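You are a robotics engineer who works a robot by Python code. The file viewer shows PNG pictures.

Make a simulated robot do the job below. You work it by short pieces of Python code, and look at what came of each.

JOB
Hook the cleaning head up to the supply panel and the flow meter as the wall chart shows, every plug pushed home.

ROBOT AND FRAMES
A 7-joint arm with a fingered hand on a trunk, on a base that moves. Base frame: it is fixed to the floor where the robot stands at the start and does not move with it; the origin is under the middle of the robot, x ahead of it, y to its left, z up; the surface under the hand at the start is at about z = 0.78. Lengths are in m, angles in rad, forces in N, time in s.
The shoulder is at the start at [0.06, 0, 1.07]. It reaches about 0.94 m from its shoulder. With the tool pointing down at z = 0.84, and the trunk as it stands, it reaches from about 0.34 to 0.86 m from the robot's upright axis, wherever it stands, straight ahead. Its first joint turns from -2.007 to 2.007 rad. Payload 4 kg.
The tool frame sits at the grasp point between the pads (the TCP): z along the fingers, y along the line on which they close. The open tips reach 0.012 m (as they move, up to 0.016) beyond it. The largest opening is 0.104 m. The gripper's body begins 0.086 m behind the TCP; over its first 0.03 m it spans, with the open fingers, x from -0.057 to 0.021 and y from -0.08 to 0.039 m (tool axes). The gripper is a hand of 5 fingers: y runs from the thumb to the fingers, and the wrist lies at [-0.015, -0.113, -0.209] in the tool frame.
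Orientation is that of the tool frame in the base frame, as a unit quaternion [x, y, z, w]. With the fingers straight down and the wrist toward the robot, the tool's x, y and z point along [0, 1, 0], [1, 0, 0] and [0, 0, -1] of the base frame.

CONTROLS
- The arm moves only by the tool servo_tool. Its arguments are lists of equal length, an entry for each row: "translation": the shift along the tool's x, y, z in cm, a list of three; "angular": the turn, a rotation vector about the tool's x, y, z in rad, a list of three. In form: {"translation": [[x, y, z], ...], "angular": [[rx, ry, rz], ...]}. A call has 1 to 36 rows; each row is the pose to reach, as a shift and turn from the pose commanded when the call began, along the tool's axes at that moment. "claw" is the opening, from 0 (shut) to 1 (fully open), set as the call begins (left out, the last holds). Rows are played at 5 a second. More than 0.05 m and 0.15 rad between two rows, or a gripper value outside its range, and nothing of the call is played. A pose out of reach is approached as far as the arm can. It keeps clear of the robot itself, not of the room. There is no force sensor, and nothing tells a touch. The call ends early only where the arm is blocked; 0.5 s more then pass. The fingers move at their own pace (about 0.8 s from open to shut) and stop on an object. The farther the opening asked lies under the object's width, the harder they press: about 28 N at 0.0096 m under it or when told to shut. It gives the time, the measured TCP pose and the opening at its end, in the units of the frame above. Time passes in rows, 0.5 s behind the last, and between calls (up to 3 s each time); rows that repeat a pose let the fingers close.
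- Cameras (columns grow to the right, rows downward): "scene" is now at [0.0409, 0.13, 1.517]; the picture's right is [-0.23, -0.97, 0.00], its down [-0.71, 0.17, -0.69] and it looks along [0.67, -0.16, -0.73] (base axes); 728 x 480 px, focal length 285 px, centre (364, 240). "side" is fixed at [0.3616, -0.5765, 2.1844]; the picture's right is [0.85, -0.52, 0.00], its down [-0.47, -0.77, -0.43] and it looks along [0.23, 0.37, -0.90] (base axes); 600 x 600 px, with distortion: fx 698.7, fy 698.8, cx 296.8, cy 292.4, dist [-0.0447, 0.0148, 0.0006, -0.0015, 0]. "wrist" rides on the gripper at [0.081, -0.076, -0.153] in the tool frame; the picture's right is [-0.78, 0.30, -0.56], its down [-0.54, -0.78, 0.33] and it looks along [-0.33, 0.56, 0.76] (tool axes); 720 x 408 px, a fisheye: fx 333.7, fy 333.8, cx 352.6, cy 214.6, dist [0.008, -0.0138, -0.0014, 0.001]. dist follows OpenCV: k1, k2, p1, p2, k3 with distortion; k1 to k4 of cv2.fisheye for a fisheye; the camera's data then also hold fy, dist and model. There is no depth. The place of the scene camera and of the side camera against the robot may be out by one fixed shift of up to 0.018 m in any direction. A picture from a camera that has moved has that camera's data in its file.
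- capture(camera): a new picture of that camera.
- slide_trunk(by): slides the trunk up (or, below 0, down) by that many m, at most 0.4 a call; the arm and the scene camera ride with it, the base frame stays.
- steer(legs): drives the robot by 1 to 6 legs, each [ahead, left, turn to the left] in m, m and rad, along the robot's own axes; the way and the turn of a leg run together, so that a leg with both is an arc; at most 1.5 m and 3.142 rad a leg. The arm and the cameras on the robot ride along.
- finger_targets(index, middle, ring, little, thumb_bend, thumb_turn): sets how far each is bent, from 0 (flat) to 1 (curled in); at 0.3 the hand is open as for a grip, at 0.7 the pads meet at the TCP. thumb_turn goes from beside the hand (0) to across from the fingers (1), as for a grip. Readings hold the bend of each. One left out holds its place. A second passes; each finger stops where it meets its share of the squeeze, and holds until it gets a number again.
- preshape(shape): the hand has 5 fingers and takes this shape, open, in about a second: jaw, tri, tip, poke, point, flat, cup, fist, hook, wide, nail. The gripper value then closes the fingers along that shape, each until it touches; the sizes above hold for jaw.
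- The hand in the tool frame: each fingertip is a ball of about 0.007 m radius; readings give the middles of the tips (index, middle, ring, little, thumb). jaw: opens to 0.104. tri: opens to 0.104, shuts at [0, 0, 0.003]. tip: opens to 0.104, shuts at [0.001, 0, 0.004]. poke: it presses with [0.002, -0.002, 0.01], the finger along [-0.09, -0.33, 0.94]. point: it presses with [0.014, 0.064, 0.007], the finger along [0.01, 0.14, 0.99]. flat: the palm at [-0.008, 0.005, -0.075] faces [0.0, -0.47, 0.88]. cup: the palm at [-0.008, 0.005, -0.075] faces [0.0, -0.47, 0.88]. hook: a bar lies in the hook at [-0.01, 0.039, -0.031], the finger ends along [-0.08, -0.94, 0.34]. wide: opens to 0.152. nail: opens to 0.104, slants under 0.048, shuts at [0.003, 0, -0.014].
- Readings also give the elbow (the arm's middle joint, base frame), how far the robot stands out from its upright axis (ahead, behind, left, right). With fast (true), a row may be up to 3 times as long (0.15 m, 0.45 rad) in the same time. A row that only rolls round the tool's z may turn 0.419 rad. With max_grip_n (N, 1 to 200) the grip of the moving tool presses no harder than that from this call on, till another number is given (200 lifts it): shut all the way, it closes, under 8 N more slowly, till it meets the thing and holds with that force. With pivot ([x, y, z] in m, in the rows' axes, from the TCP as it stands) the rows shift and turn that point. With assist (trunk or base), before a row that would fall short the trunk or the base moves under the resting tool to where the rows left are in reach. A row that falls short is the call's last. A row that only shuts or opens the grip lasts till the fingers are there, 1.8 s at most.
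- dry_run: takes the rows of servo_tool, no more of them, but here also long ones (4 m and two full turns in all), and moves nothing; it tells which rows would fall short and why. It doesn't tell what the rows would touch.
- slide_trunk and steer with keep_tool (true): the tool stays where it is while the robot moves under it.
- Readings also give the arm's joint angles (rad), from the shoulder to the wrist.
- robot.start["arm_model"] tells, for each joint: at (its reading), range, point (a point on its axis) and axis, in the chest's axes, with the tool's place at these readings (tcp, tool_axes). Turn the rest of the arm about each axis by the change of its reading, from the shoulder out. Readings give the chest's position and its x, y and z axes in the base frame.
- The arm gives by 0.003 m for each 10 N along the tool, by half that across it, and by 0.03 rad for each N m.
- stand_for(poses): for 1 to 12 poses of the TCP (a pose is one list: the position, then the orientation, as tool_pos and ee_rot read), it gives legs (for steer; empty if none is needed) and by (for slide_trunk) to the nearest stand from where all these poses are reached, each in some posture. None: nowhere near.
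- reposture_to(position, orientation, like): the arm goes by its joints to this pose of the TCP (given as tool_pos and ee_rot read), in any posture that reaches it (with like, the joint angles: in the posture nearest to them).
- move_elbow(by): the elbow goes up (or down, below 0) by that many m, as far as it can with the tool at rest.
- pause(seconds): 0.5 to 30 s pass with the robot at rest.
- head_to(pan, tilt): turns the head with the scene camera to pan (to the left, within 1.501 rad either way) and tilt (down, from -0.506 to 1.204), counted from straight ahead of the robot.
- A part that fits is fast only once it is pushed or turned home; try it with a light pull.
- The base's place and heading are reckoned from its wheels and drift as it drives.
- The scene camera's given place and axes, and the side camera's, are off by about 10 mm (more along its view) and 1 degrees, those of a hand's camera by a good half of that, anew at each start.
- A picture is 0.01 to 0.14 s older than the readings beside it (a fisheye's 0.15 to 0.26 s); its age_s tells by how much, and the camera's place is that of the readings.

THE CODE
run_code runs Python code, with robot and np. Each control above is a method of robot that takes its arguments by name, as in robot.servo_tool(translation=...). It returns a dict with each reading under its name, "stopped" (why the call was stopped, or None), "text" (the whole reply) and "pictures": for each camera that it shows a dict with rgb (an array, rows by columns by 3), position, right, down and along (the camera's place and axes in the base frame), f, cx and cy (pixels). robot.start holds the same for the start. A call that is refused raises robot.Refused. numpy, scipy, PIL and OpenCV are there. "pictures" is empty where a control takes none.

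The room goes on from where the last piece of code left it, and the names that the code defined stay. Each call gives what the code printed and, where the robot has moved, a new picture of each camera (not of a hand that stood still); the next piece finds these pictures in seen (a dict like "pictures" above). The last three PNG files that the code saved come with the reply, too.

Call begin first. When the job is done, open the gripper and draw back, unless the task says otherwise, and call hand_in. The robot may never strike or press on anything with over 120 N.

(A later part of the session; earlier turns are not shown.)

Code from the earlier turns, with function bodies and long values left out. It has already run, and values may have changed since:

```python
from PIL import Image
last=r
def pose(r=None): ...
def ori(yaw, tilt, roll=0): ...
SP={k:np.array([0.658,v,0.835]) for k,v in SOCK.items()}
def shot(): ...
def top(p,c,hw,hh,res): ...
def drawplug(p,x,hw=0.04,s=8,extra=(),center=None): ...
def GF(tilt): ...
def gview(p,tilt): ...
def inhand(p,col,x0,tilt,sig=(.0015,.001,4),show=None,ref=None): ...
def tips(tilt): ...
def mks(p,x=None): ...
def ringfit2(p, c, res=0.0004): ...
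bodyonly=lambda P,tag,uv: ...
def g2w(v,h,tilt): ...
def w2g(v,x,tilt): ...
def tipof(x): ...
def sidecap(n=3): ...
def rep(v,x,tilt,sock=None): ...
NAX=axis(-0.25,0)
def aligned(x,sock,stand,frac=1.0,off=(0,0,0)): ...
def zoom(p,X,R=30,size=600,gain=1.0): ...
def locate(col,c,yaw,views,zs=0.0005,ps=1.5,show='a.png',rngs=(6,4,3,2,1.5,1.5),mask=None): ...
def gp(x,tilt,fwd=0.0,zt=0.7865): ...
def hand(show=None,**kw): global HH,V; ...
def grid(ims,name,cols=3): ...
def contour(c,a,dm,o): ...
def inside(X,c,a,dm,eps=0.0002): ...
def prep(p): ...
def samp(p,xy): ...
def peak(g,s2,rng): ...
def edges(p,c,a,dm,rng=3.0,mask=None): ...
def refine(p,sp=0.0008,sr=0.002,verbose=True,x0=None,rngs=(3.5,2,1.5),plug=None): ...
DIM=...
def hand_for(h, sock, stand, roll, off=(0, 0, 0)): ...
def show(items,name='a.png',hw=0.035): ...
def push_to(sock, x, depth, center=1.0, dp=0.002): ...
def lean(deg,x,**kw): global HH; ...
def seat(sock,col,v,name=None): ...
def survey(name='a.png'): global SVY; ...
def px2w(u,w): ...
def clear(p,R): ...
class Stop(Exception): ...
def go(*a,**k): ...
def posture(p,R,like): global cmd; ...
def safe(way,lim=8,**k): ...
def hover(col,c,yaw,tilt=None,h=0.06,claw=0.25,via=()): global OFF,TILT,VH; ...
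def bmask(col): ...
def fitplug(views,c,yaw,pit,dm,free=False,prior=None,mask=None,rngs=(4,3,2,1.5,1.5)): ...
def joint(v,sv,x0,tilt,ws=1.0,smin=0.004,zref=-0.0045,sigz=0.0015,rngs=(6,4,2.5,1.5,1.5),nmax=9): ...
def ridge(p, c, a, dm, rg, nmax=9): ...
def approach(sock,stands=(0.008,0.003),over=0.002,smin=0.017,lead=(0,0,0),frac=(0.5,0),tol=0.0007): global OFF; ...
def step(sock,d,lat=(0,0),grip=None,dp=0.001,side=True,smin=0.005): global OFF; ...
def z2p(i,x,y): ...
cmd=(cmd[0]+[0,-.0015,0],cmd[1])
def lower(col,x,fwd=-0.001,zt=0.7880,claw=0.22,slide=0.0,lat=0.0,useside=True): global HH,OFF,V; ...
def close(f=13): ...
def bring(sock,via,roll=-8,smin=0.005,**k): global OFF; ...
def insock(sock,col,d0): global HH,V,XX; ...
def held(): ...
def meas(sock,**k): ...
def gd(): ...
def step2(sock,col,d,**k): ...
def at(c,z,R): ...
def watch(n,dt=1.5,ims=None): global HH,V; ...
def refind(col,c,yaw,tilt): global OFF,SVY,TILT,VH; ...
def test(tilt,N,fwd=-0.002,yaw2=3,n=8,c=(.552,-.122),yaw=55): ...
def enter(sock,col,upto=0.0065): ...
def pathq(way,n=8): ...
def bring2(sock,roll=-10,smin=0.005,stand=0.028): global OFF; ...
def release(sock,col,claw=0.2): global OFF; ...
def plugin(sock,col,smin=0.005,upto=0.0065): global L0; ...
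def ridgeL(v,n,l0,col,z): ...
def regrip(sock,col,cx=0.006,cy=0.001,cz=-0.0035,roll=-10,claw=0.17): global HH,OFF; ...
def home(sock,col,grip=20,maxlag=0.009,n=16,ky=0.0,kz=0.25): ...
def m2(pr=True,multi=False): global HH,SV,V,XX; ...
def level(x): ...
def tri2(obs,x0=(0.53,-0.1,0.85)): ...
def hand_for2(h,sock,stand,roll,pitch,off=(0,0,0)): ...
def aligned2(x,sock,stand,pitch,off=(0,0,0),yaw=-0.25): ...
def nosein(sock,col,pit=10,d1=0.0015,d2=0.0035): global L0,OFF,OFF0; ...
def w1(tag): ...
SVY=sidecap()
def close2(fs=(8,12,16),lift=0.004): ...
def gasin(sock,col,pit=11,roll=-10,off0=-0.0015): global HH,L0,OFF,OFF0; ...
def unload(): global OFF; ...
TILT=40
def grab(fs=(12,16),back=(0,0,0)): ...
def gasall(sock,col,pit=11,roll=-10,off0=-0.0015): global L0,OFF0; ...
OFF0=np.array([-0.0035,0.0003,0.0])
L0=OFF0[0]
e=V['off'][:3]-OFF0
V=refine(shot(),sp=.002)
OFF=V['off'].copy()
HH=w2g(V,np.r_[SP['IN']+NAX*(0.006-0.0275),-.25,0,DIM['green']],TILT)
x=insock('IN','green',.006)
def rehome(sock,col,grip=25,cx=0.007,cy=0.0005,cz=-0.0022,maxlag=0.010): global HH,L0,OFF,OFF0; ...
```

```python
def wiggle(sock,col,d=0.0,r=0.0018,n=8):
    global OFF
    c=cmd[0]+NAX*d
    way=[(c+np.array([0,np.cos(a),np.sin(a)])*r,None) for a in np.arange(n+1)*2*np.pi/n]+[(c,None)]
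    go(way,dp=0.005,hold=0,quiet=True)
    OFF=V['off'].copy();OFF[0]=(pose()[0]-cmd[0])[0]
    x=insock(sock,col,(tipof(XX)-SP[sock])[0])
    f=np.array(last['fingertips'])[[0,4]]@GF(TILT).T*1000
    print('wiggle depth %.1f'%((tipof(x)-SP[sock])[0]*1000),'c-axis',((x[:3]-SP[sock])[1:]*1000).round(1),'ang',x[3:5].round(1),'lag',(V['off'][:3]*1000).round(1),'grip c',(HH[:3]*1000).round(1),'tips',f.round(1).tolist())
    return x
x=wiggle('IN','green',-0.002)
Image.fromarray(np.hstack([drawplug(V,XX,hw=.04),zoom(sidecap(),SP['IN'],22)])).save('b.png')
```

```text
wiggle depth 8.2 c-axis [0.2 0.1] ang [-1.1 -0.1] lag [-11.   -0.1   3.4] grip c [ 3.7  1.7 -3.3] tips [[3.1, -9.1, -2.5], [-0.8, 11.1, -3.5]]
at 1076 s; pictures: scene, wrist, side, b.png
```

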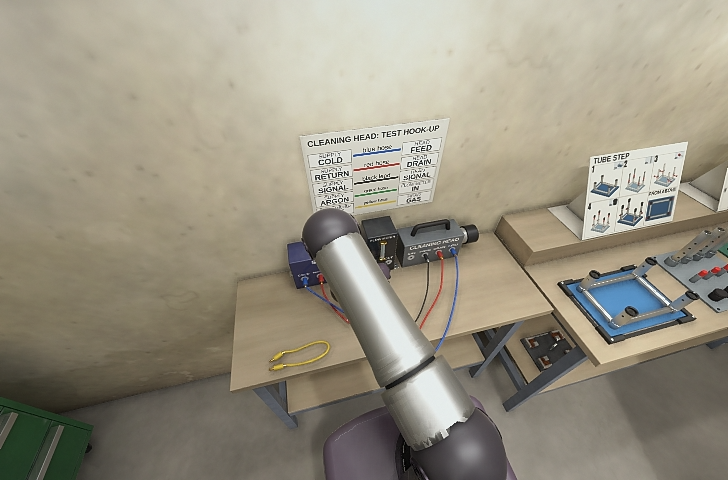

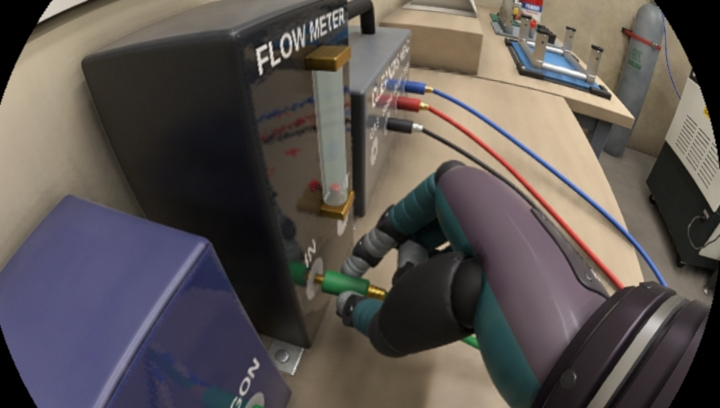

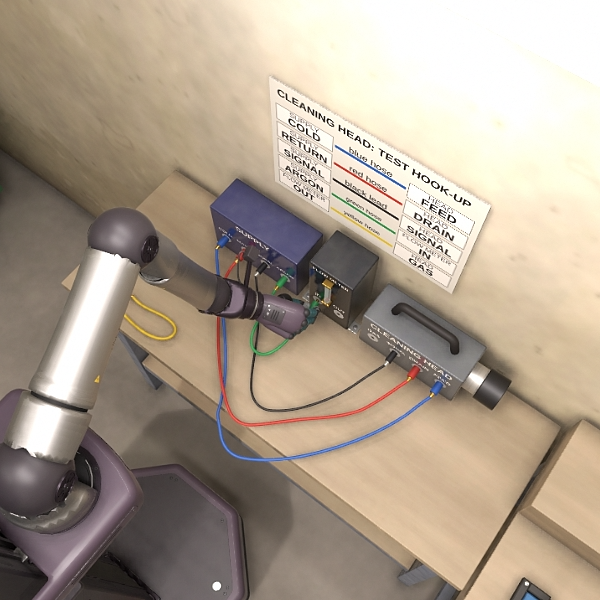

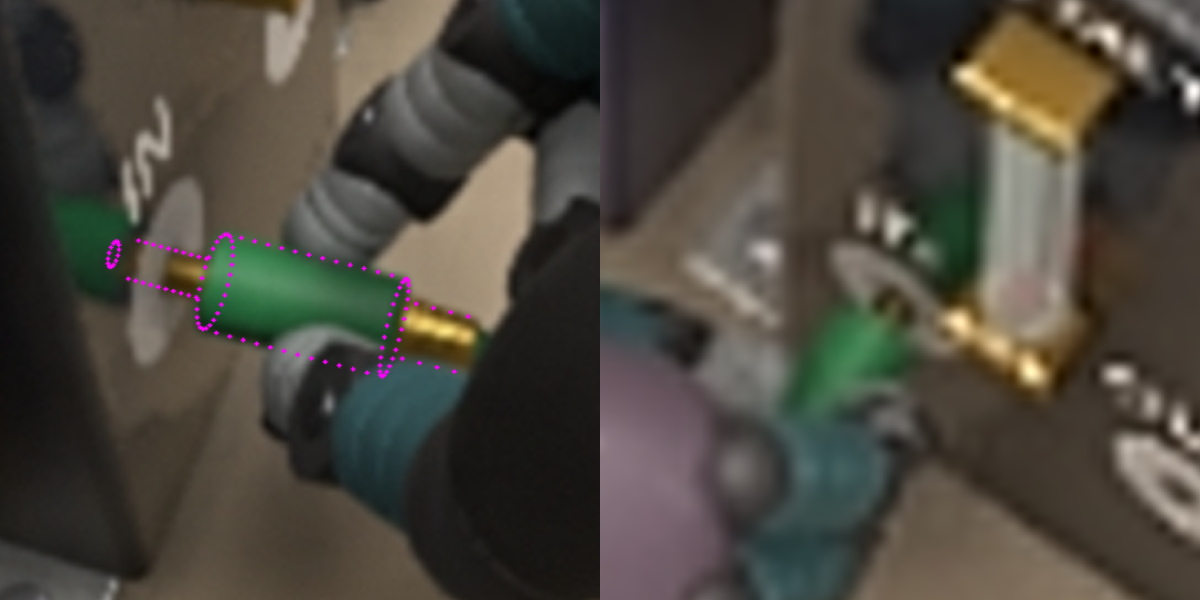

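```python
print((V['off']*1000).round(1))
for lat in [(0,0.002),(0.002,0.001),(0.0015,0.0)]:
    x=step2('IN','green',0.0,lat=lat,dp=0.002);print((V['off']*1000).round(1))
    if (tipof(x)-SP['IN'])[0]>0.0125: break
Image.fromarray(np.hstack([drawplug(V,XX,hw=.04),zoom(sidecap(),SP['IN'],22)])).save('b.png')
```

```text
[-11.   -0.1   3.4   4.4   3.7 -10.3]
depth 8.2 c-axis [0.3 0.1] ang [-1.2 -0.2] lag [-10.8  -0.2   1.4] grip c [ 3.6  2.  -3.3] tips [[3.1, -9.1, -2.5], [-0.8, 11.1, -3.5]]
[-10.8  -0.2   1.4   4.8   3.7 -10. ]
depth 9.2 c-axis [-0.1  0.3] ang [ 0.  -0.6] lag [-10.2  -2.    1.7] grip c [ 3.9  1.5 -4.4] tips [[3.1, -9.1, -2.5], [-2.2, 11.7, -4.6]]
[-10.2  -2.    1.7   5.    4.1 -10.4]
depth 9.5 c-axis [-0.3  0.4] ang [ 0.2 -0.7] lag [-9.9 -3.4  1.9] grip c [ 4.   1.3 -4.6] tips [[3.1, -9.1, -2.5], [-1.4, 12.4, -3.6]]
[ -9.9  -3.4   1.9   3.6   3.9 -10.1]
at 1078 s; pictures: scene, wrist, side, b.png
```

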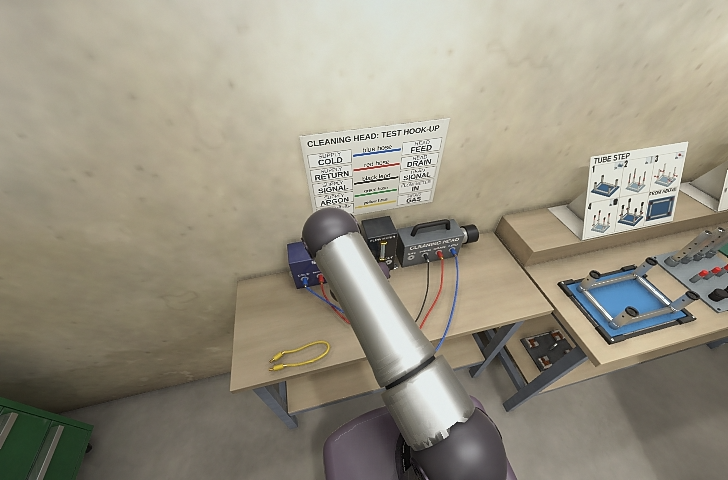

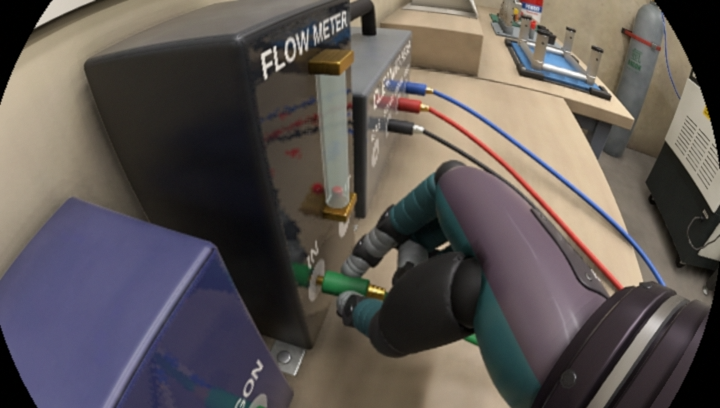

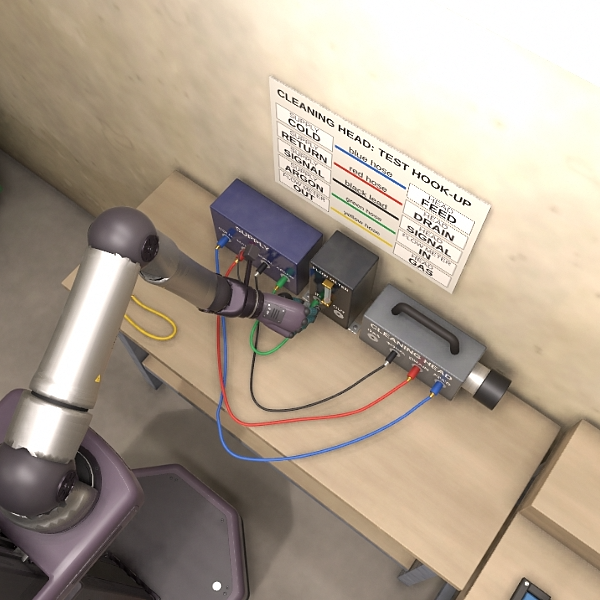

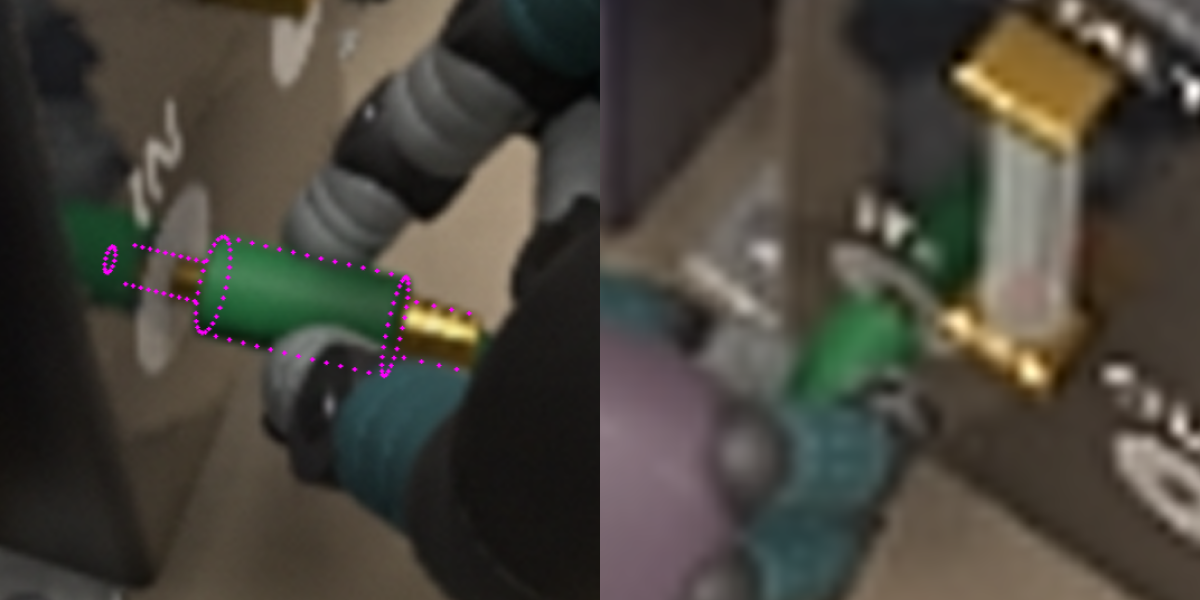

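```python
def letgo(sock,col):
    global OFF,V,HH
    d=(tipof(XX)-SP[sock])[0];e=V['off'][:3]-OFF0
    go((cmd[0]+e*np.array([0.95,1,.8]),None),dp=0.003,hold=1,quiet=True)
    go((cmd[0],None),claw=0.17,max_grip_n=200,hold=3,quiet=True)
    OFF=np.r_[pose()[0]-cmd[0],0,0,0]
    V=refine(shot(),sp=.002,verbose=False);OFF=V['off'].copy()
    HH=w2g(V,np.r_[SP[sock]+NAX*(d-0.0275),-.25,0,DIM[col]],TILT)
    x=insock(sock,col,d);print('free: depth %.1f'%((tipof(x)-SP[sock])[0]*1000),'ang',x[3:5].round(1),'grip c',(HH[:3]*1000).round(1),'off',(OFF*1000).round(1))
def rehome(sock,col,grip=25,cx=0.007,cy=0.001,cz=-0.003,maxlag=0.0095,ky=-0.1,kz=0.12):
    global OFF0,L0,OFF,HH
    x=regrip(sock,col,cx=cx,cy=cy,cz=cz)
    e=HH[:3]-np.array([cx,cy,cz])
    if np.abs(e).max()>0.004: print('odd');return False
    if np.abs(e).max()>0.0007:
        M=cmd[1]@GF(TILT).T;go((cmd[0]+M@e,None),hold=1,quiet=True);HH[:3]-=e
        x=insock(sock,col,(tipof(x)-SP[sock])[0]);OFF=V['off'].copy();print('grip c',(HH[:3]*1000).round(1),HH[3:5].round(1),'off',(OFF*1000).round(1))
    OFF0=OFF[:3].copy();OFF0[0]=min(OFF0[0],-0.001);L0=OFF0[0]
    go((cmd[0],None),claw=0.0,max_grip_n=8,hold=3,quiet=True);tips(TILT)
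    ok=home(sock,col,grip=grip,maxlag=maxlag,ky=ky,kz=kz);print(ok,gd(),last['clock'])
    Image.fromarray(np.hstack([drawplug(V,XX,hw=.04),zoom(sidecap(),SP[sock],22)])).save('b.png')
    return ok
letgo('IN','green')
ok=rehome('IN','green')
```

```text
free: depth 10.6 ang [-0.6  0.1] grip c [ 5.   1.6 -4.5] off [-2.3 -0.4 -0.4  1.6  0.1 -2. ]
open: depth 10.6 grip c [ 6.4  0.9 -3.3] off [-1.7 -0.4  0.2  4.4  0.6 -2.6]
tips [[2.3, -15.6, -3.0], [1.9, 16.9, -1.9]] gap 0.0166 [0.62, 0.93, 0.95, 0.96, 0.63, 1.0]
tips [[3.4, -9.4, -2.2], [1.6, 12.6, -2.6]] gap 0.0109 [0.67, 0.99, 1.0, 1.0, 0.65, 1.0]
depth 10.5 c-axis [0.6 0.2] ang [-2.5 -0.2] lag [-4.  -0.3  0.6] grip c [ 6.6  1.3 -3.6] tips [[2.5, -10.2, -1.6], [1.2, 11.6, -1.1]]
depth 10.5 c-axis [0.3 0.1] ang [-1.7  0. ] lag [-5.8 -0.4  0.8] grip c [ 6.4  0.9 -3.9] tips [[2.5, -10.2, -1.6], [1.2, 11.6, -1.1]]
depth 10.4 c-axis [0.4 0.2] ang [-2.  0.] lag [-7.4 -0.7  0.7] grip c [ 5.9  0.9 -3.7] tips [[2.5, -10.2, -1.6], [0.6, 10.8, -2.1]]
depth 10.5 c-axis [0.2 0.1] ang [-1.5  0.2] lag [-8.9 -0.9  1.1] grip c [ 5.5  0.7 -4. ] tips [[2.5, -10.2, -1.6], [0.6, 10.8, -2.1]]
depth 13.9 c-axis [0.4 0.3] ang [-2.6 -0.5] lag [-7.9 -0.8  1.3] grip c [ 6.   0.6 -3.9] tips [[2.5, -10.2, -1.6], [1.1, 11.1, -1.6]]
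depth 14.4 c-axis [0.4 0. ] ang [-2.   0.2] lag [-8.4 -0.5  1.7] grip c [ 5.7  0.2 -4.8] tips [[2.5, -10.2, -1.6], [1.1, 11.1, -1.6]]
HOME
True 21.3 1089.6
at 1090 s; pictures: scene, wrist, side, b.png
```

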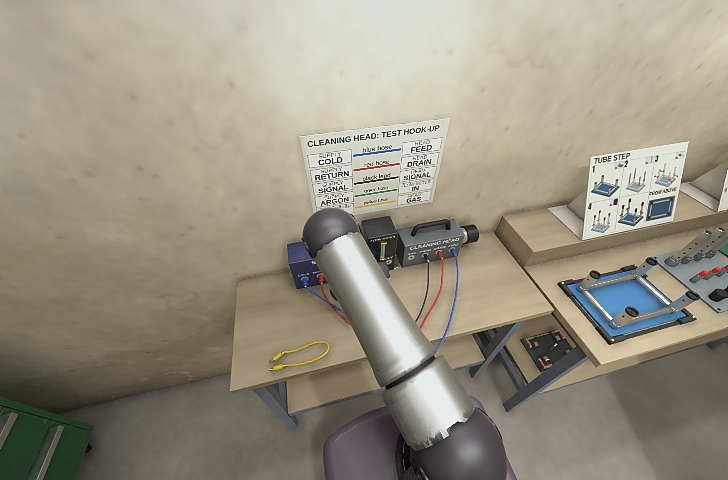

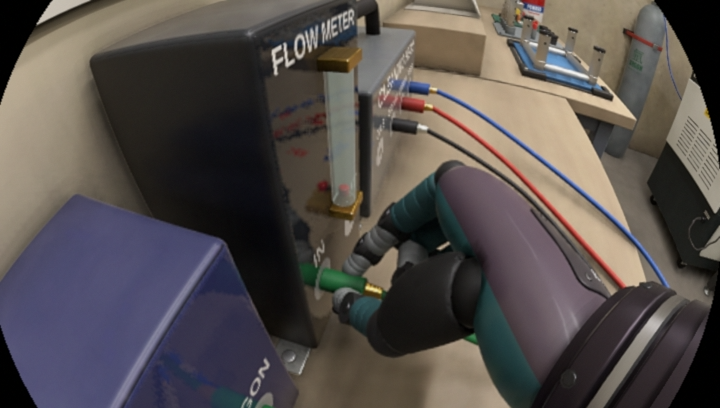

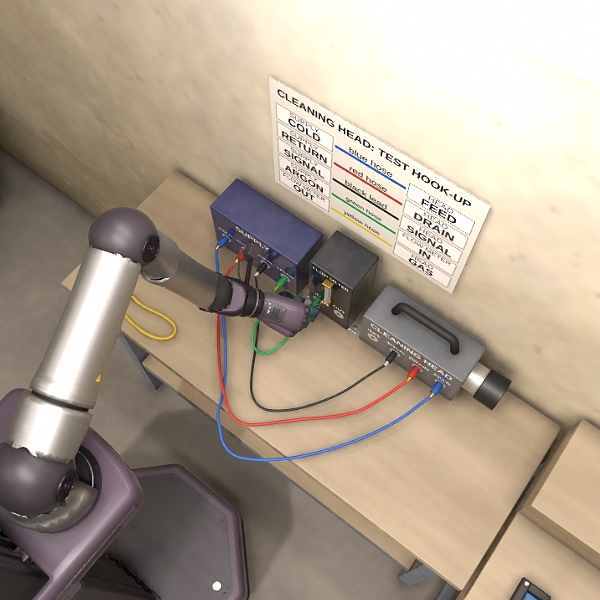

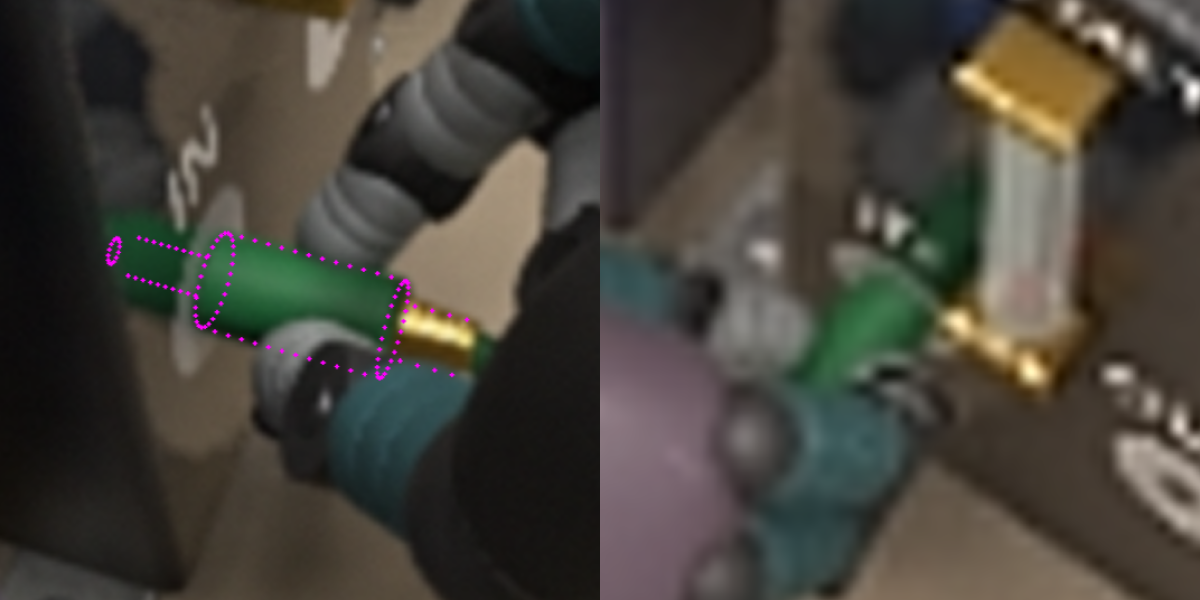

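```python
release('IN','green')
safe([(cmd[0]+[-.03,0,.05],None),(np.array([.50,-.38,.97]),ori(20,40)),(np.array([.48,-.50,.97]),ori(55,40))],dp=0.04,hold=1)
survey('c.png')
```

```text
depth 14.4 c-axis [0.4 0. ] ang [-2.2  0.2] lag [-0.7 -1.   0.8] grip c [ 6.8  0.6 -3.9] tips [[3.9, -9.8, -1.7], [1.2, 12.0, -1.1]]
refine ['ARGON', 'IN', 'OUT', 'GAS', 'HSIG', 'DRAIN'] [-2.2 -0.5 -0.   4.8  2.8 -2.3] med 0.24
IN gap body-ring mm 0.3 [-0.5  0.1] 0.29 30
at [ 0.4776 -0.4992  0.9699] err mm [-2.4  0.8 -0.1] deg [ 0.19 -0.02 -0.29] gap 0.0203 q [0.698, 0.812, -0.202, 1.976, -1.23, -0.871, 1.454]
at 1098 s; pictures: scene, wrist, side, b.png, c.png
```

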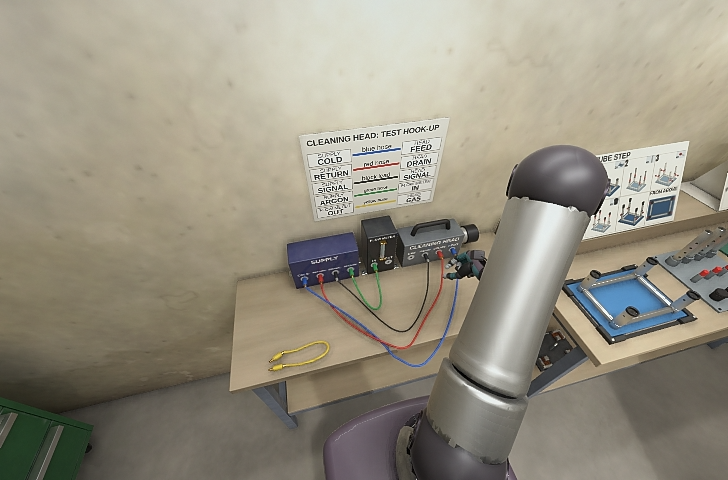

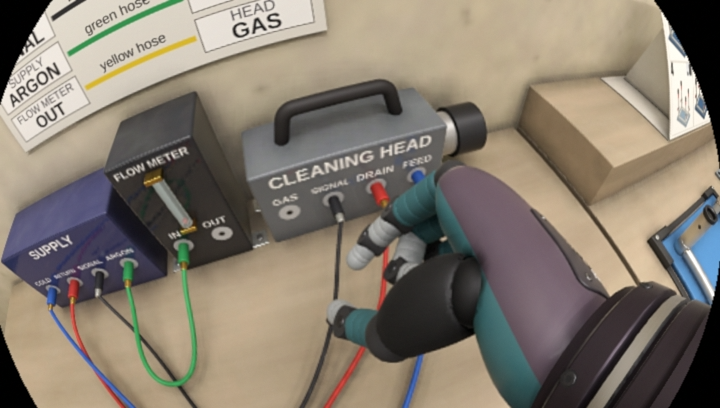

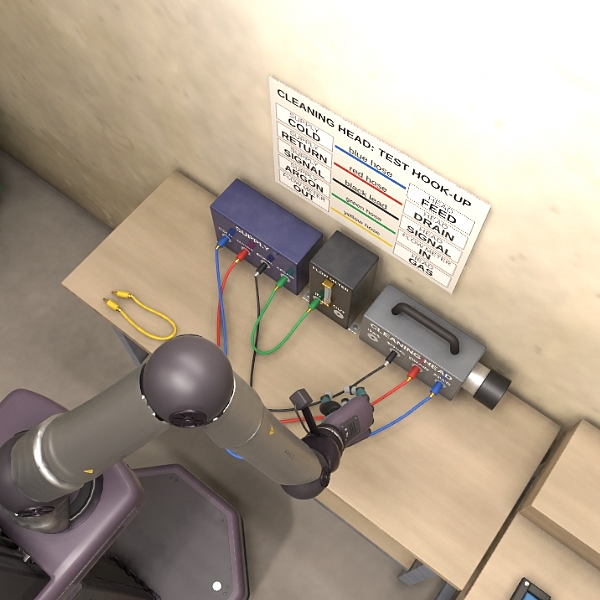

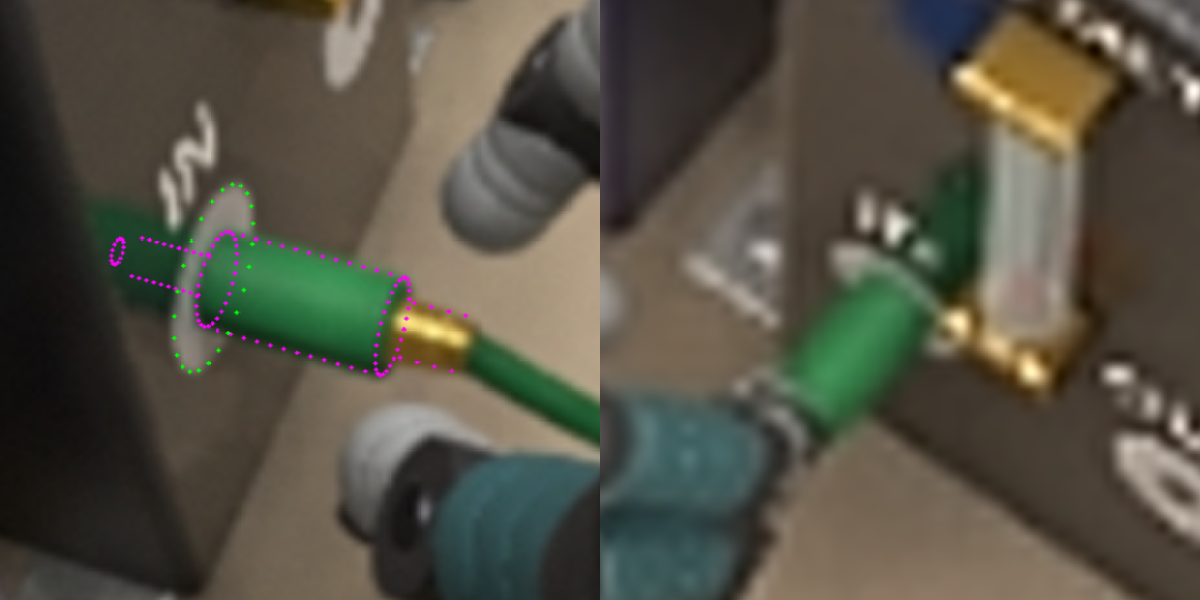

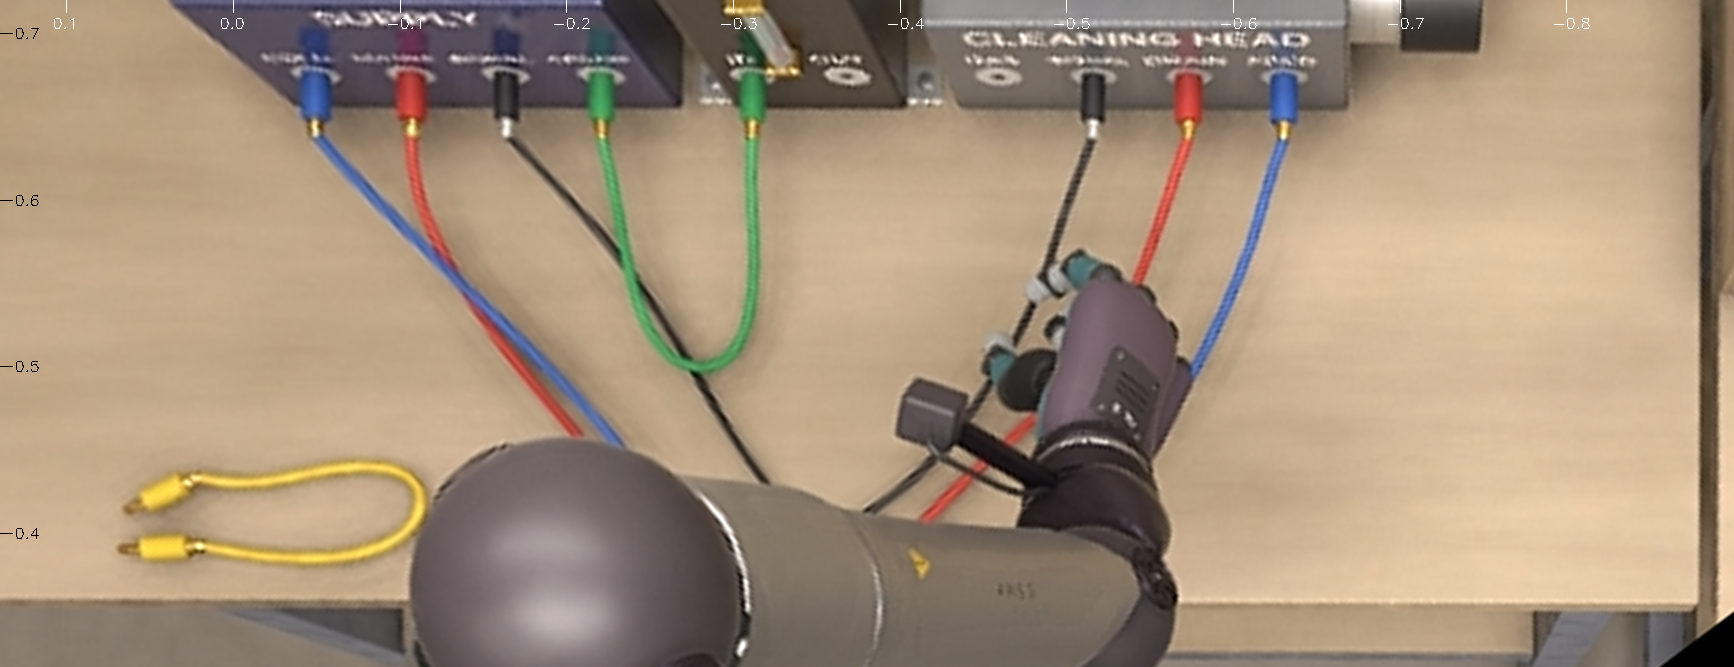

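```python
for yw in (120,105):
    p,Rr=gp(np.r_[0.424,0.042,0,yw],40,-.003,.788)
    print(yw);pathq([(np.array([.47,-.25,.98]),ori(70,40)),(p+[0,-.02,.09],Rr),(p,Rr),(np.array([.47,.06,.82]),ori(70,40)),(np.array([.54,.05,.82]),ori(25,40)),(np.array([.60,.03,.80]),ori(0,40))])
Image.fromarray(top(SVY,(0.48,0.0,.788),.16,.16,.0004)).save('a.png')
```

```text
120
  q [ 0.32  0.67  0.01  2.33 -0.76 -0.8   1.07] err 0.0
  q [-0.28  1.05  0.01  1.94 -1.06 -0.83  1.11] err 0.0
  q [-0.34  1.32  0.    1.76 -0.94 -0.87  1.01] err 0.0
  q [-0.73  1.23  0.    1.89  0.38 -0.89  0.93] err 0.0
  q [-0.87  1.3   0.01  1.47  1.59 -0.87  0.47] err 0.0
  q [-0.81  1.51  0.    0.96  2.07 -1.12  0.2 ] err 0.0
  min|q6| 0.76 maxstep 0.17
105
  q [ 0.32  0.67  0.01  2.33 -0.76 -0.8   1.07] err 0.0
  q [-0.36  1.04  0.01  2.07 -0.63 -0.88  0.97] err 0.0
  q [-0.42  1.32  0.    1.87 -0.53 -0.95  0.91] err 0.0
  q [-0.73  1.23  0.    1.89  0.38 -0.89  0.93] err 0.0
  q [-0.87  1.3   0.01  1.47  1.59 -0.87  0.47] err 0.0
  q [-0.81  1.51  0.    0.96  2.07 -1.12  0.2 ] err 0.0
  min|q6| 0.76 maxstep 0.17
at 1098 s; pictures: a.png
```

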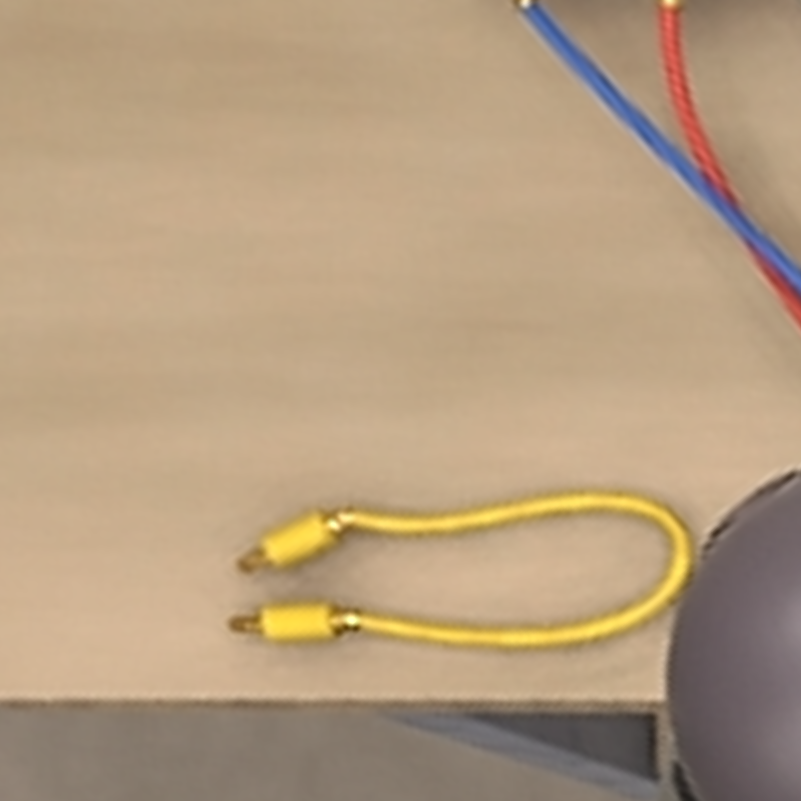

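```python
x=hover('yellow',(0.4255,0.042),120,tilt=40,via=[(np.array([.47,-.25,.98]),ori(70,40))],claw=0.17)
print(x,pose()[0]-cmd[0],OFF)
```

```text
clear [229.  89. 122.  99.  98. 172.  80.  71.] [169.  29.  62.  39.  38. 112.  20.  11.]
at [0.4374 0.0197 0.8506] err mm [-2.2  1.   1.4] deg [ 0.03  0.24 -0.31] gap 0.0183 q [-0.089, 1.161, 0.208, 1.864, -1.094, -0.684, 0.977]
refine ['COLD', 'RETURN', 'SSIG'] [-1.8  0.8  0.1 -0.2 -0.1 -0.4] med 0.11
plug [  0.4246   0.0398   0.7872 114.1167  -2.3974] res 0.22 108
[  0.4246   0.0398   0.7872 114.1167  -2.3974   0.025    0.0066   0.015    0.0027   0.01     0.0037] [-0.0019  0.0009  0.0015] [-0.0018  0.0008  0.0001 -0.0002 -0.0001 -0.0004]
at 1104 s; pictures: scene, wrist, side, a.png
```

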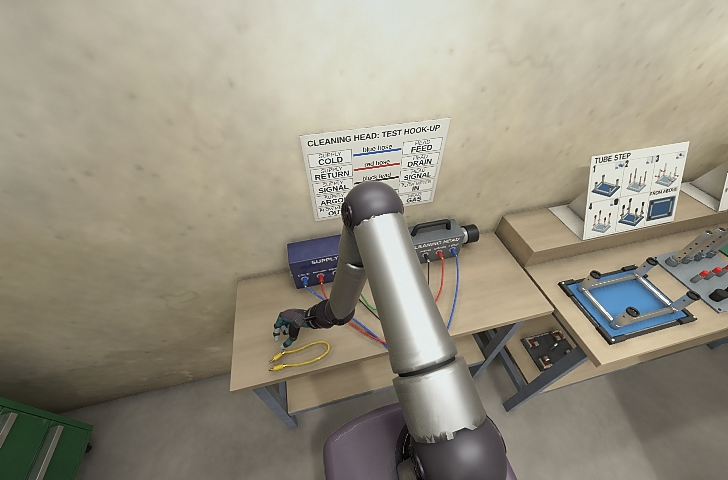

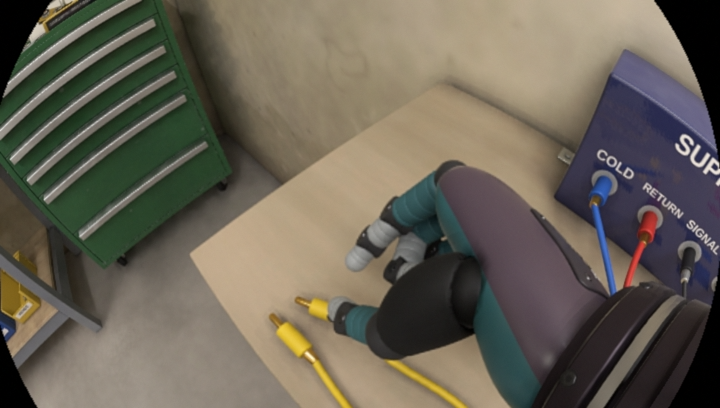

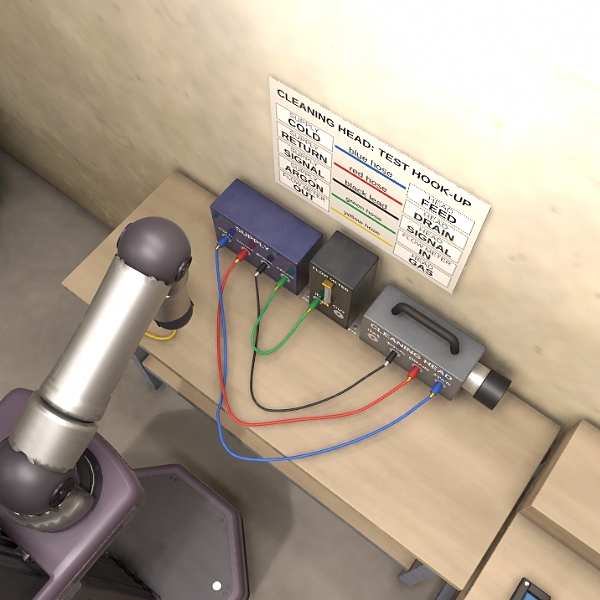

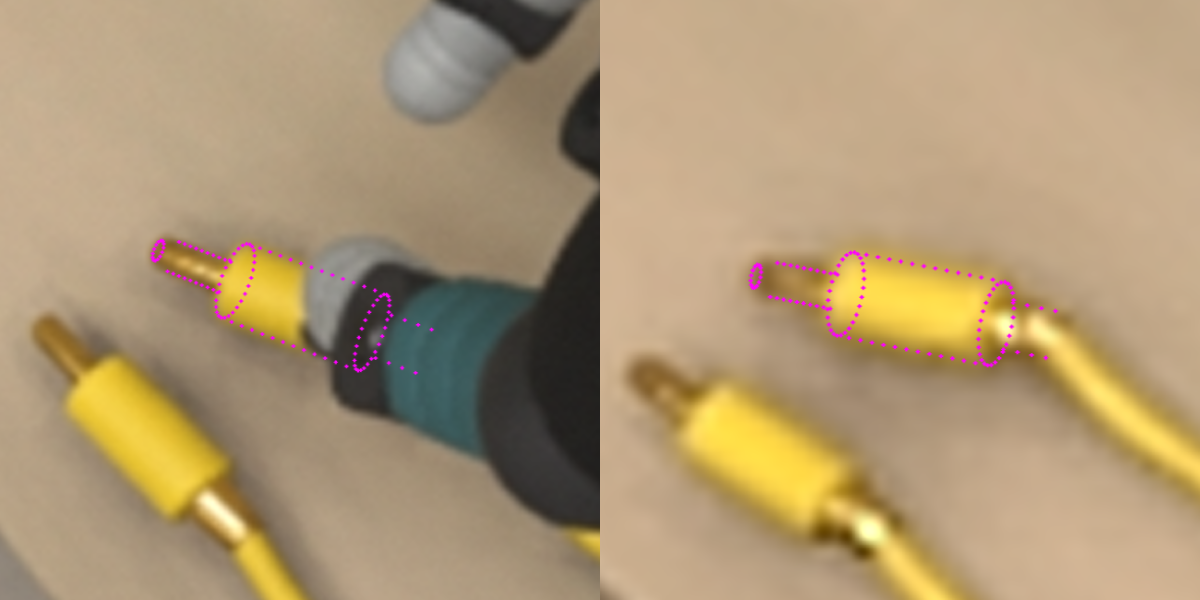

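```python
x=lower('yellow',x,fwd=-0.003,zt=0.7880,claw=0.165)
print(cmd[0],pose()[0])
Image.fromarray(zoom(V,V['ep']+[0,0,-.003],80,700,gain=1.1)).save('a.png')
```

```text
refine ['COLD', 'RETURN'] [-1.2  1.6  0.1  0.1 -0.1  0.4] med 0.11
tips [[2.4, -16.1, -2.4], [2.3, 17.4, -2.0]] gap 0.0183 [0.62, 0.93, 0.95, 0.97, 0.63, 1.0]
plug [  0.4253   0.0408   0.786  114.2373  -2.3067] res 0.22 122
at [0.4286 0.0351 0.7936] err mm [-0.6  0.5  3. ] deg [ 0.31  0.26 -0.07] gap 0.0184 q [-0.169, 1.326, 0.188, 1.812, -0.826, -0.77, 0.803]
refine ['COLD', 'RETURN'] [-0.6  1.4  0.1  0.4 -0.1  0.5] med 0.11
tips [[2.4, -16.1, -2.4], [2.3, 17.4, -2.0]] gap 0.0184 [0.62, 0.93, 0.95, 0.97, 0.63, 1.0]
plug [  0.4248   0.0398   0.7867 114.6313  -1.0235] res 0.2 65
in grip frame [ 5.   1.8 -4. ] [ 0.4 -1. ] tcp [0.4285 0.036  0.7907]
[0.4292 0.0346 0.7906] [0.4287 0.035  0.7935]
at 1108 s; pictures: scene, wrist, side, a.png
```

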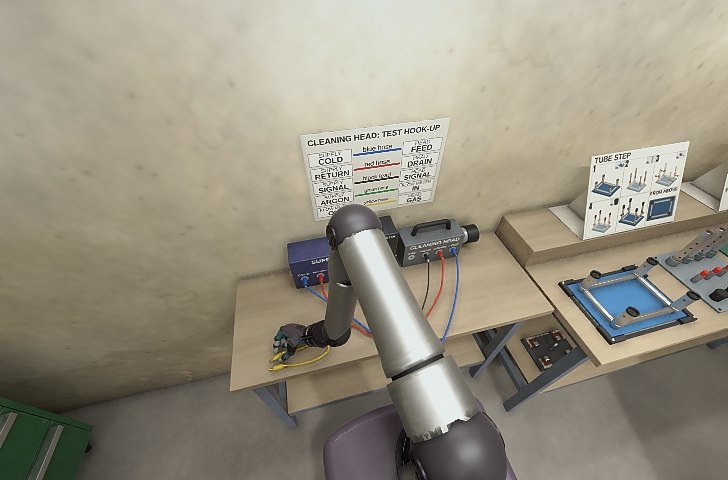

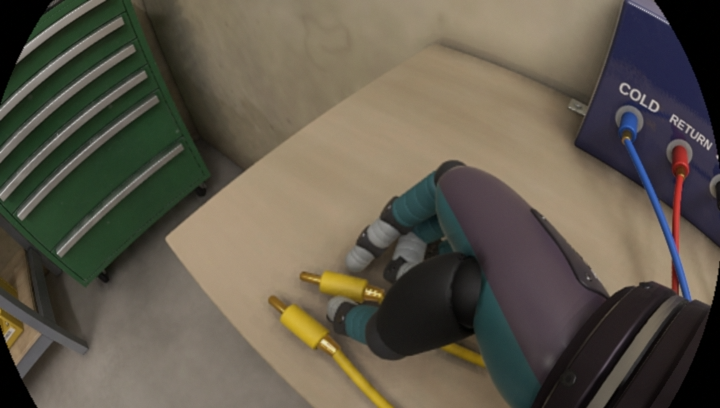

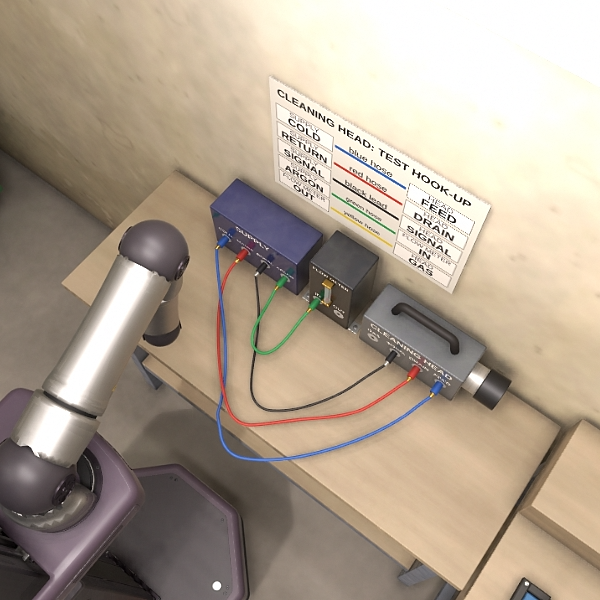

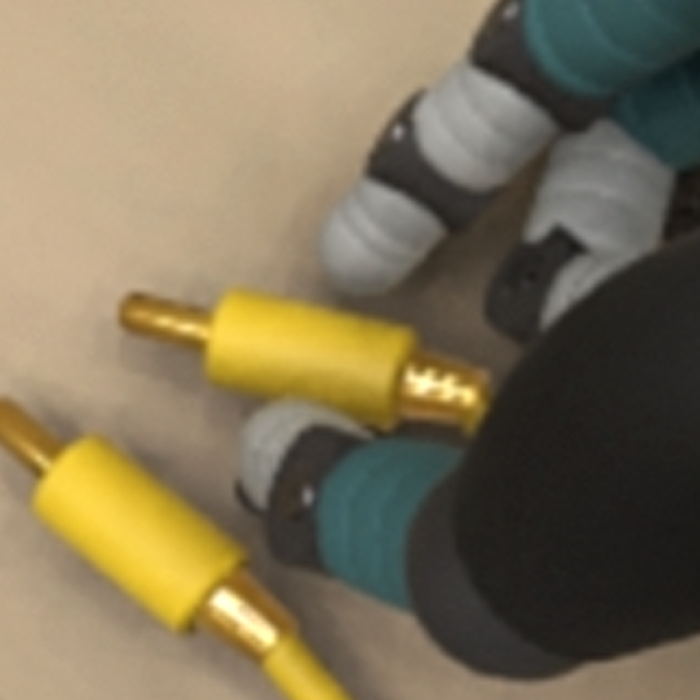

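```python
z1=pose()[0][2]
go((cmd[0]+[0,0,-.002],None),quiet=True,hold=1);z2=pose()[0][2];print(z1,z2)
go((np.r_[cmd[0][:2],z2-0.002]+(cmd[1]@GF(40).T)[:,1]*0.0007,None),quiet=True,hold=1);print(pose()[0][2])
z0=z2
if grab(fs=()):
    go([(np.array([.47,.055,.81]),ori(75,40)),(np.array([.54,.055,.81]),ori(30,40)),(np.array([.605,.04,.805]),ori(5,40))],dp=0.012,da=0.12,hold=1,quiet=True)
    print(gd())
    go((np.array([.605,.04,z0+.001]),None),dp=0.005,hold=1,quiet=True)
    go((cmd[0],None),claw=0.2,max_grip_n=200,hold=3,quiet=True)
    go((cmd[0]+[-.01,0,.05],None),dp=0.015,quiet=True)
    safe([(np.array([.52,-.1,.97]),ori(25,40)),(np.array([.48,-.50,.97]),ori(55,40))],dp=0.04,hold=1)
    survey('c.png')
```

```text
0.7935 0.7932
0.7916
tips [[3.8, -12.0, -2.5], [2.0, 11.8, -2.8]] gap 0.0098 [0.65, 0.97, 0.99, 1.0, 0.66, 1.0]
tips [[3.8, -12.0, -2.5], [2.0, 11.8, -2.8]] gap 0.0098 [0.65, 0.97, 0.99, 1.0, 0.66, 1.0]
24.2
at [ 0.4775 -0.4997  0.9715] err mm [-2.5  0.3  1.5] deg [ 0.22  0.11 -0.15] gap 0.0227 q [1.154, 0.831, 0.337, 1.972, -1.356, -0.543, 1.326]
at 1125 s; pictures: scene, wrist, side, c.png
```

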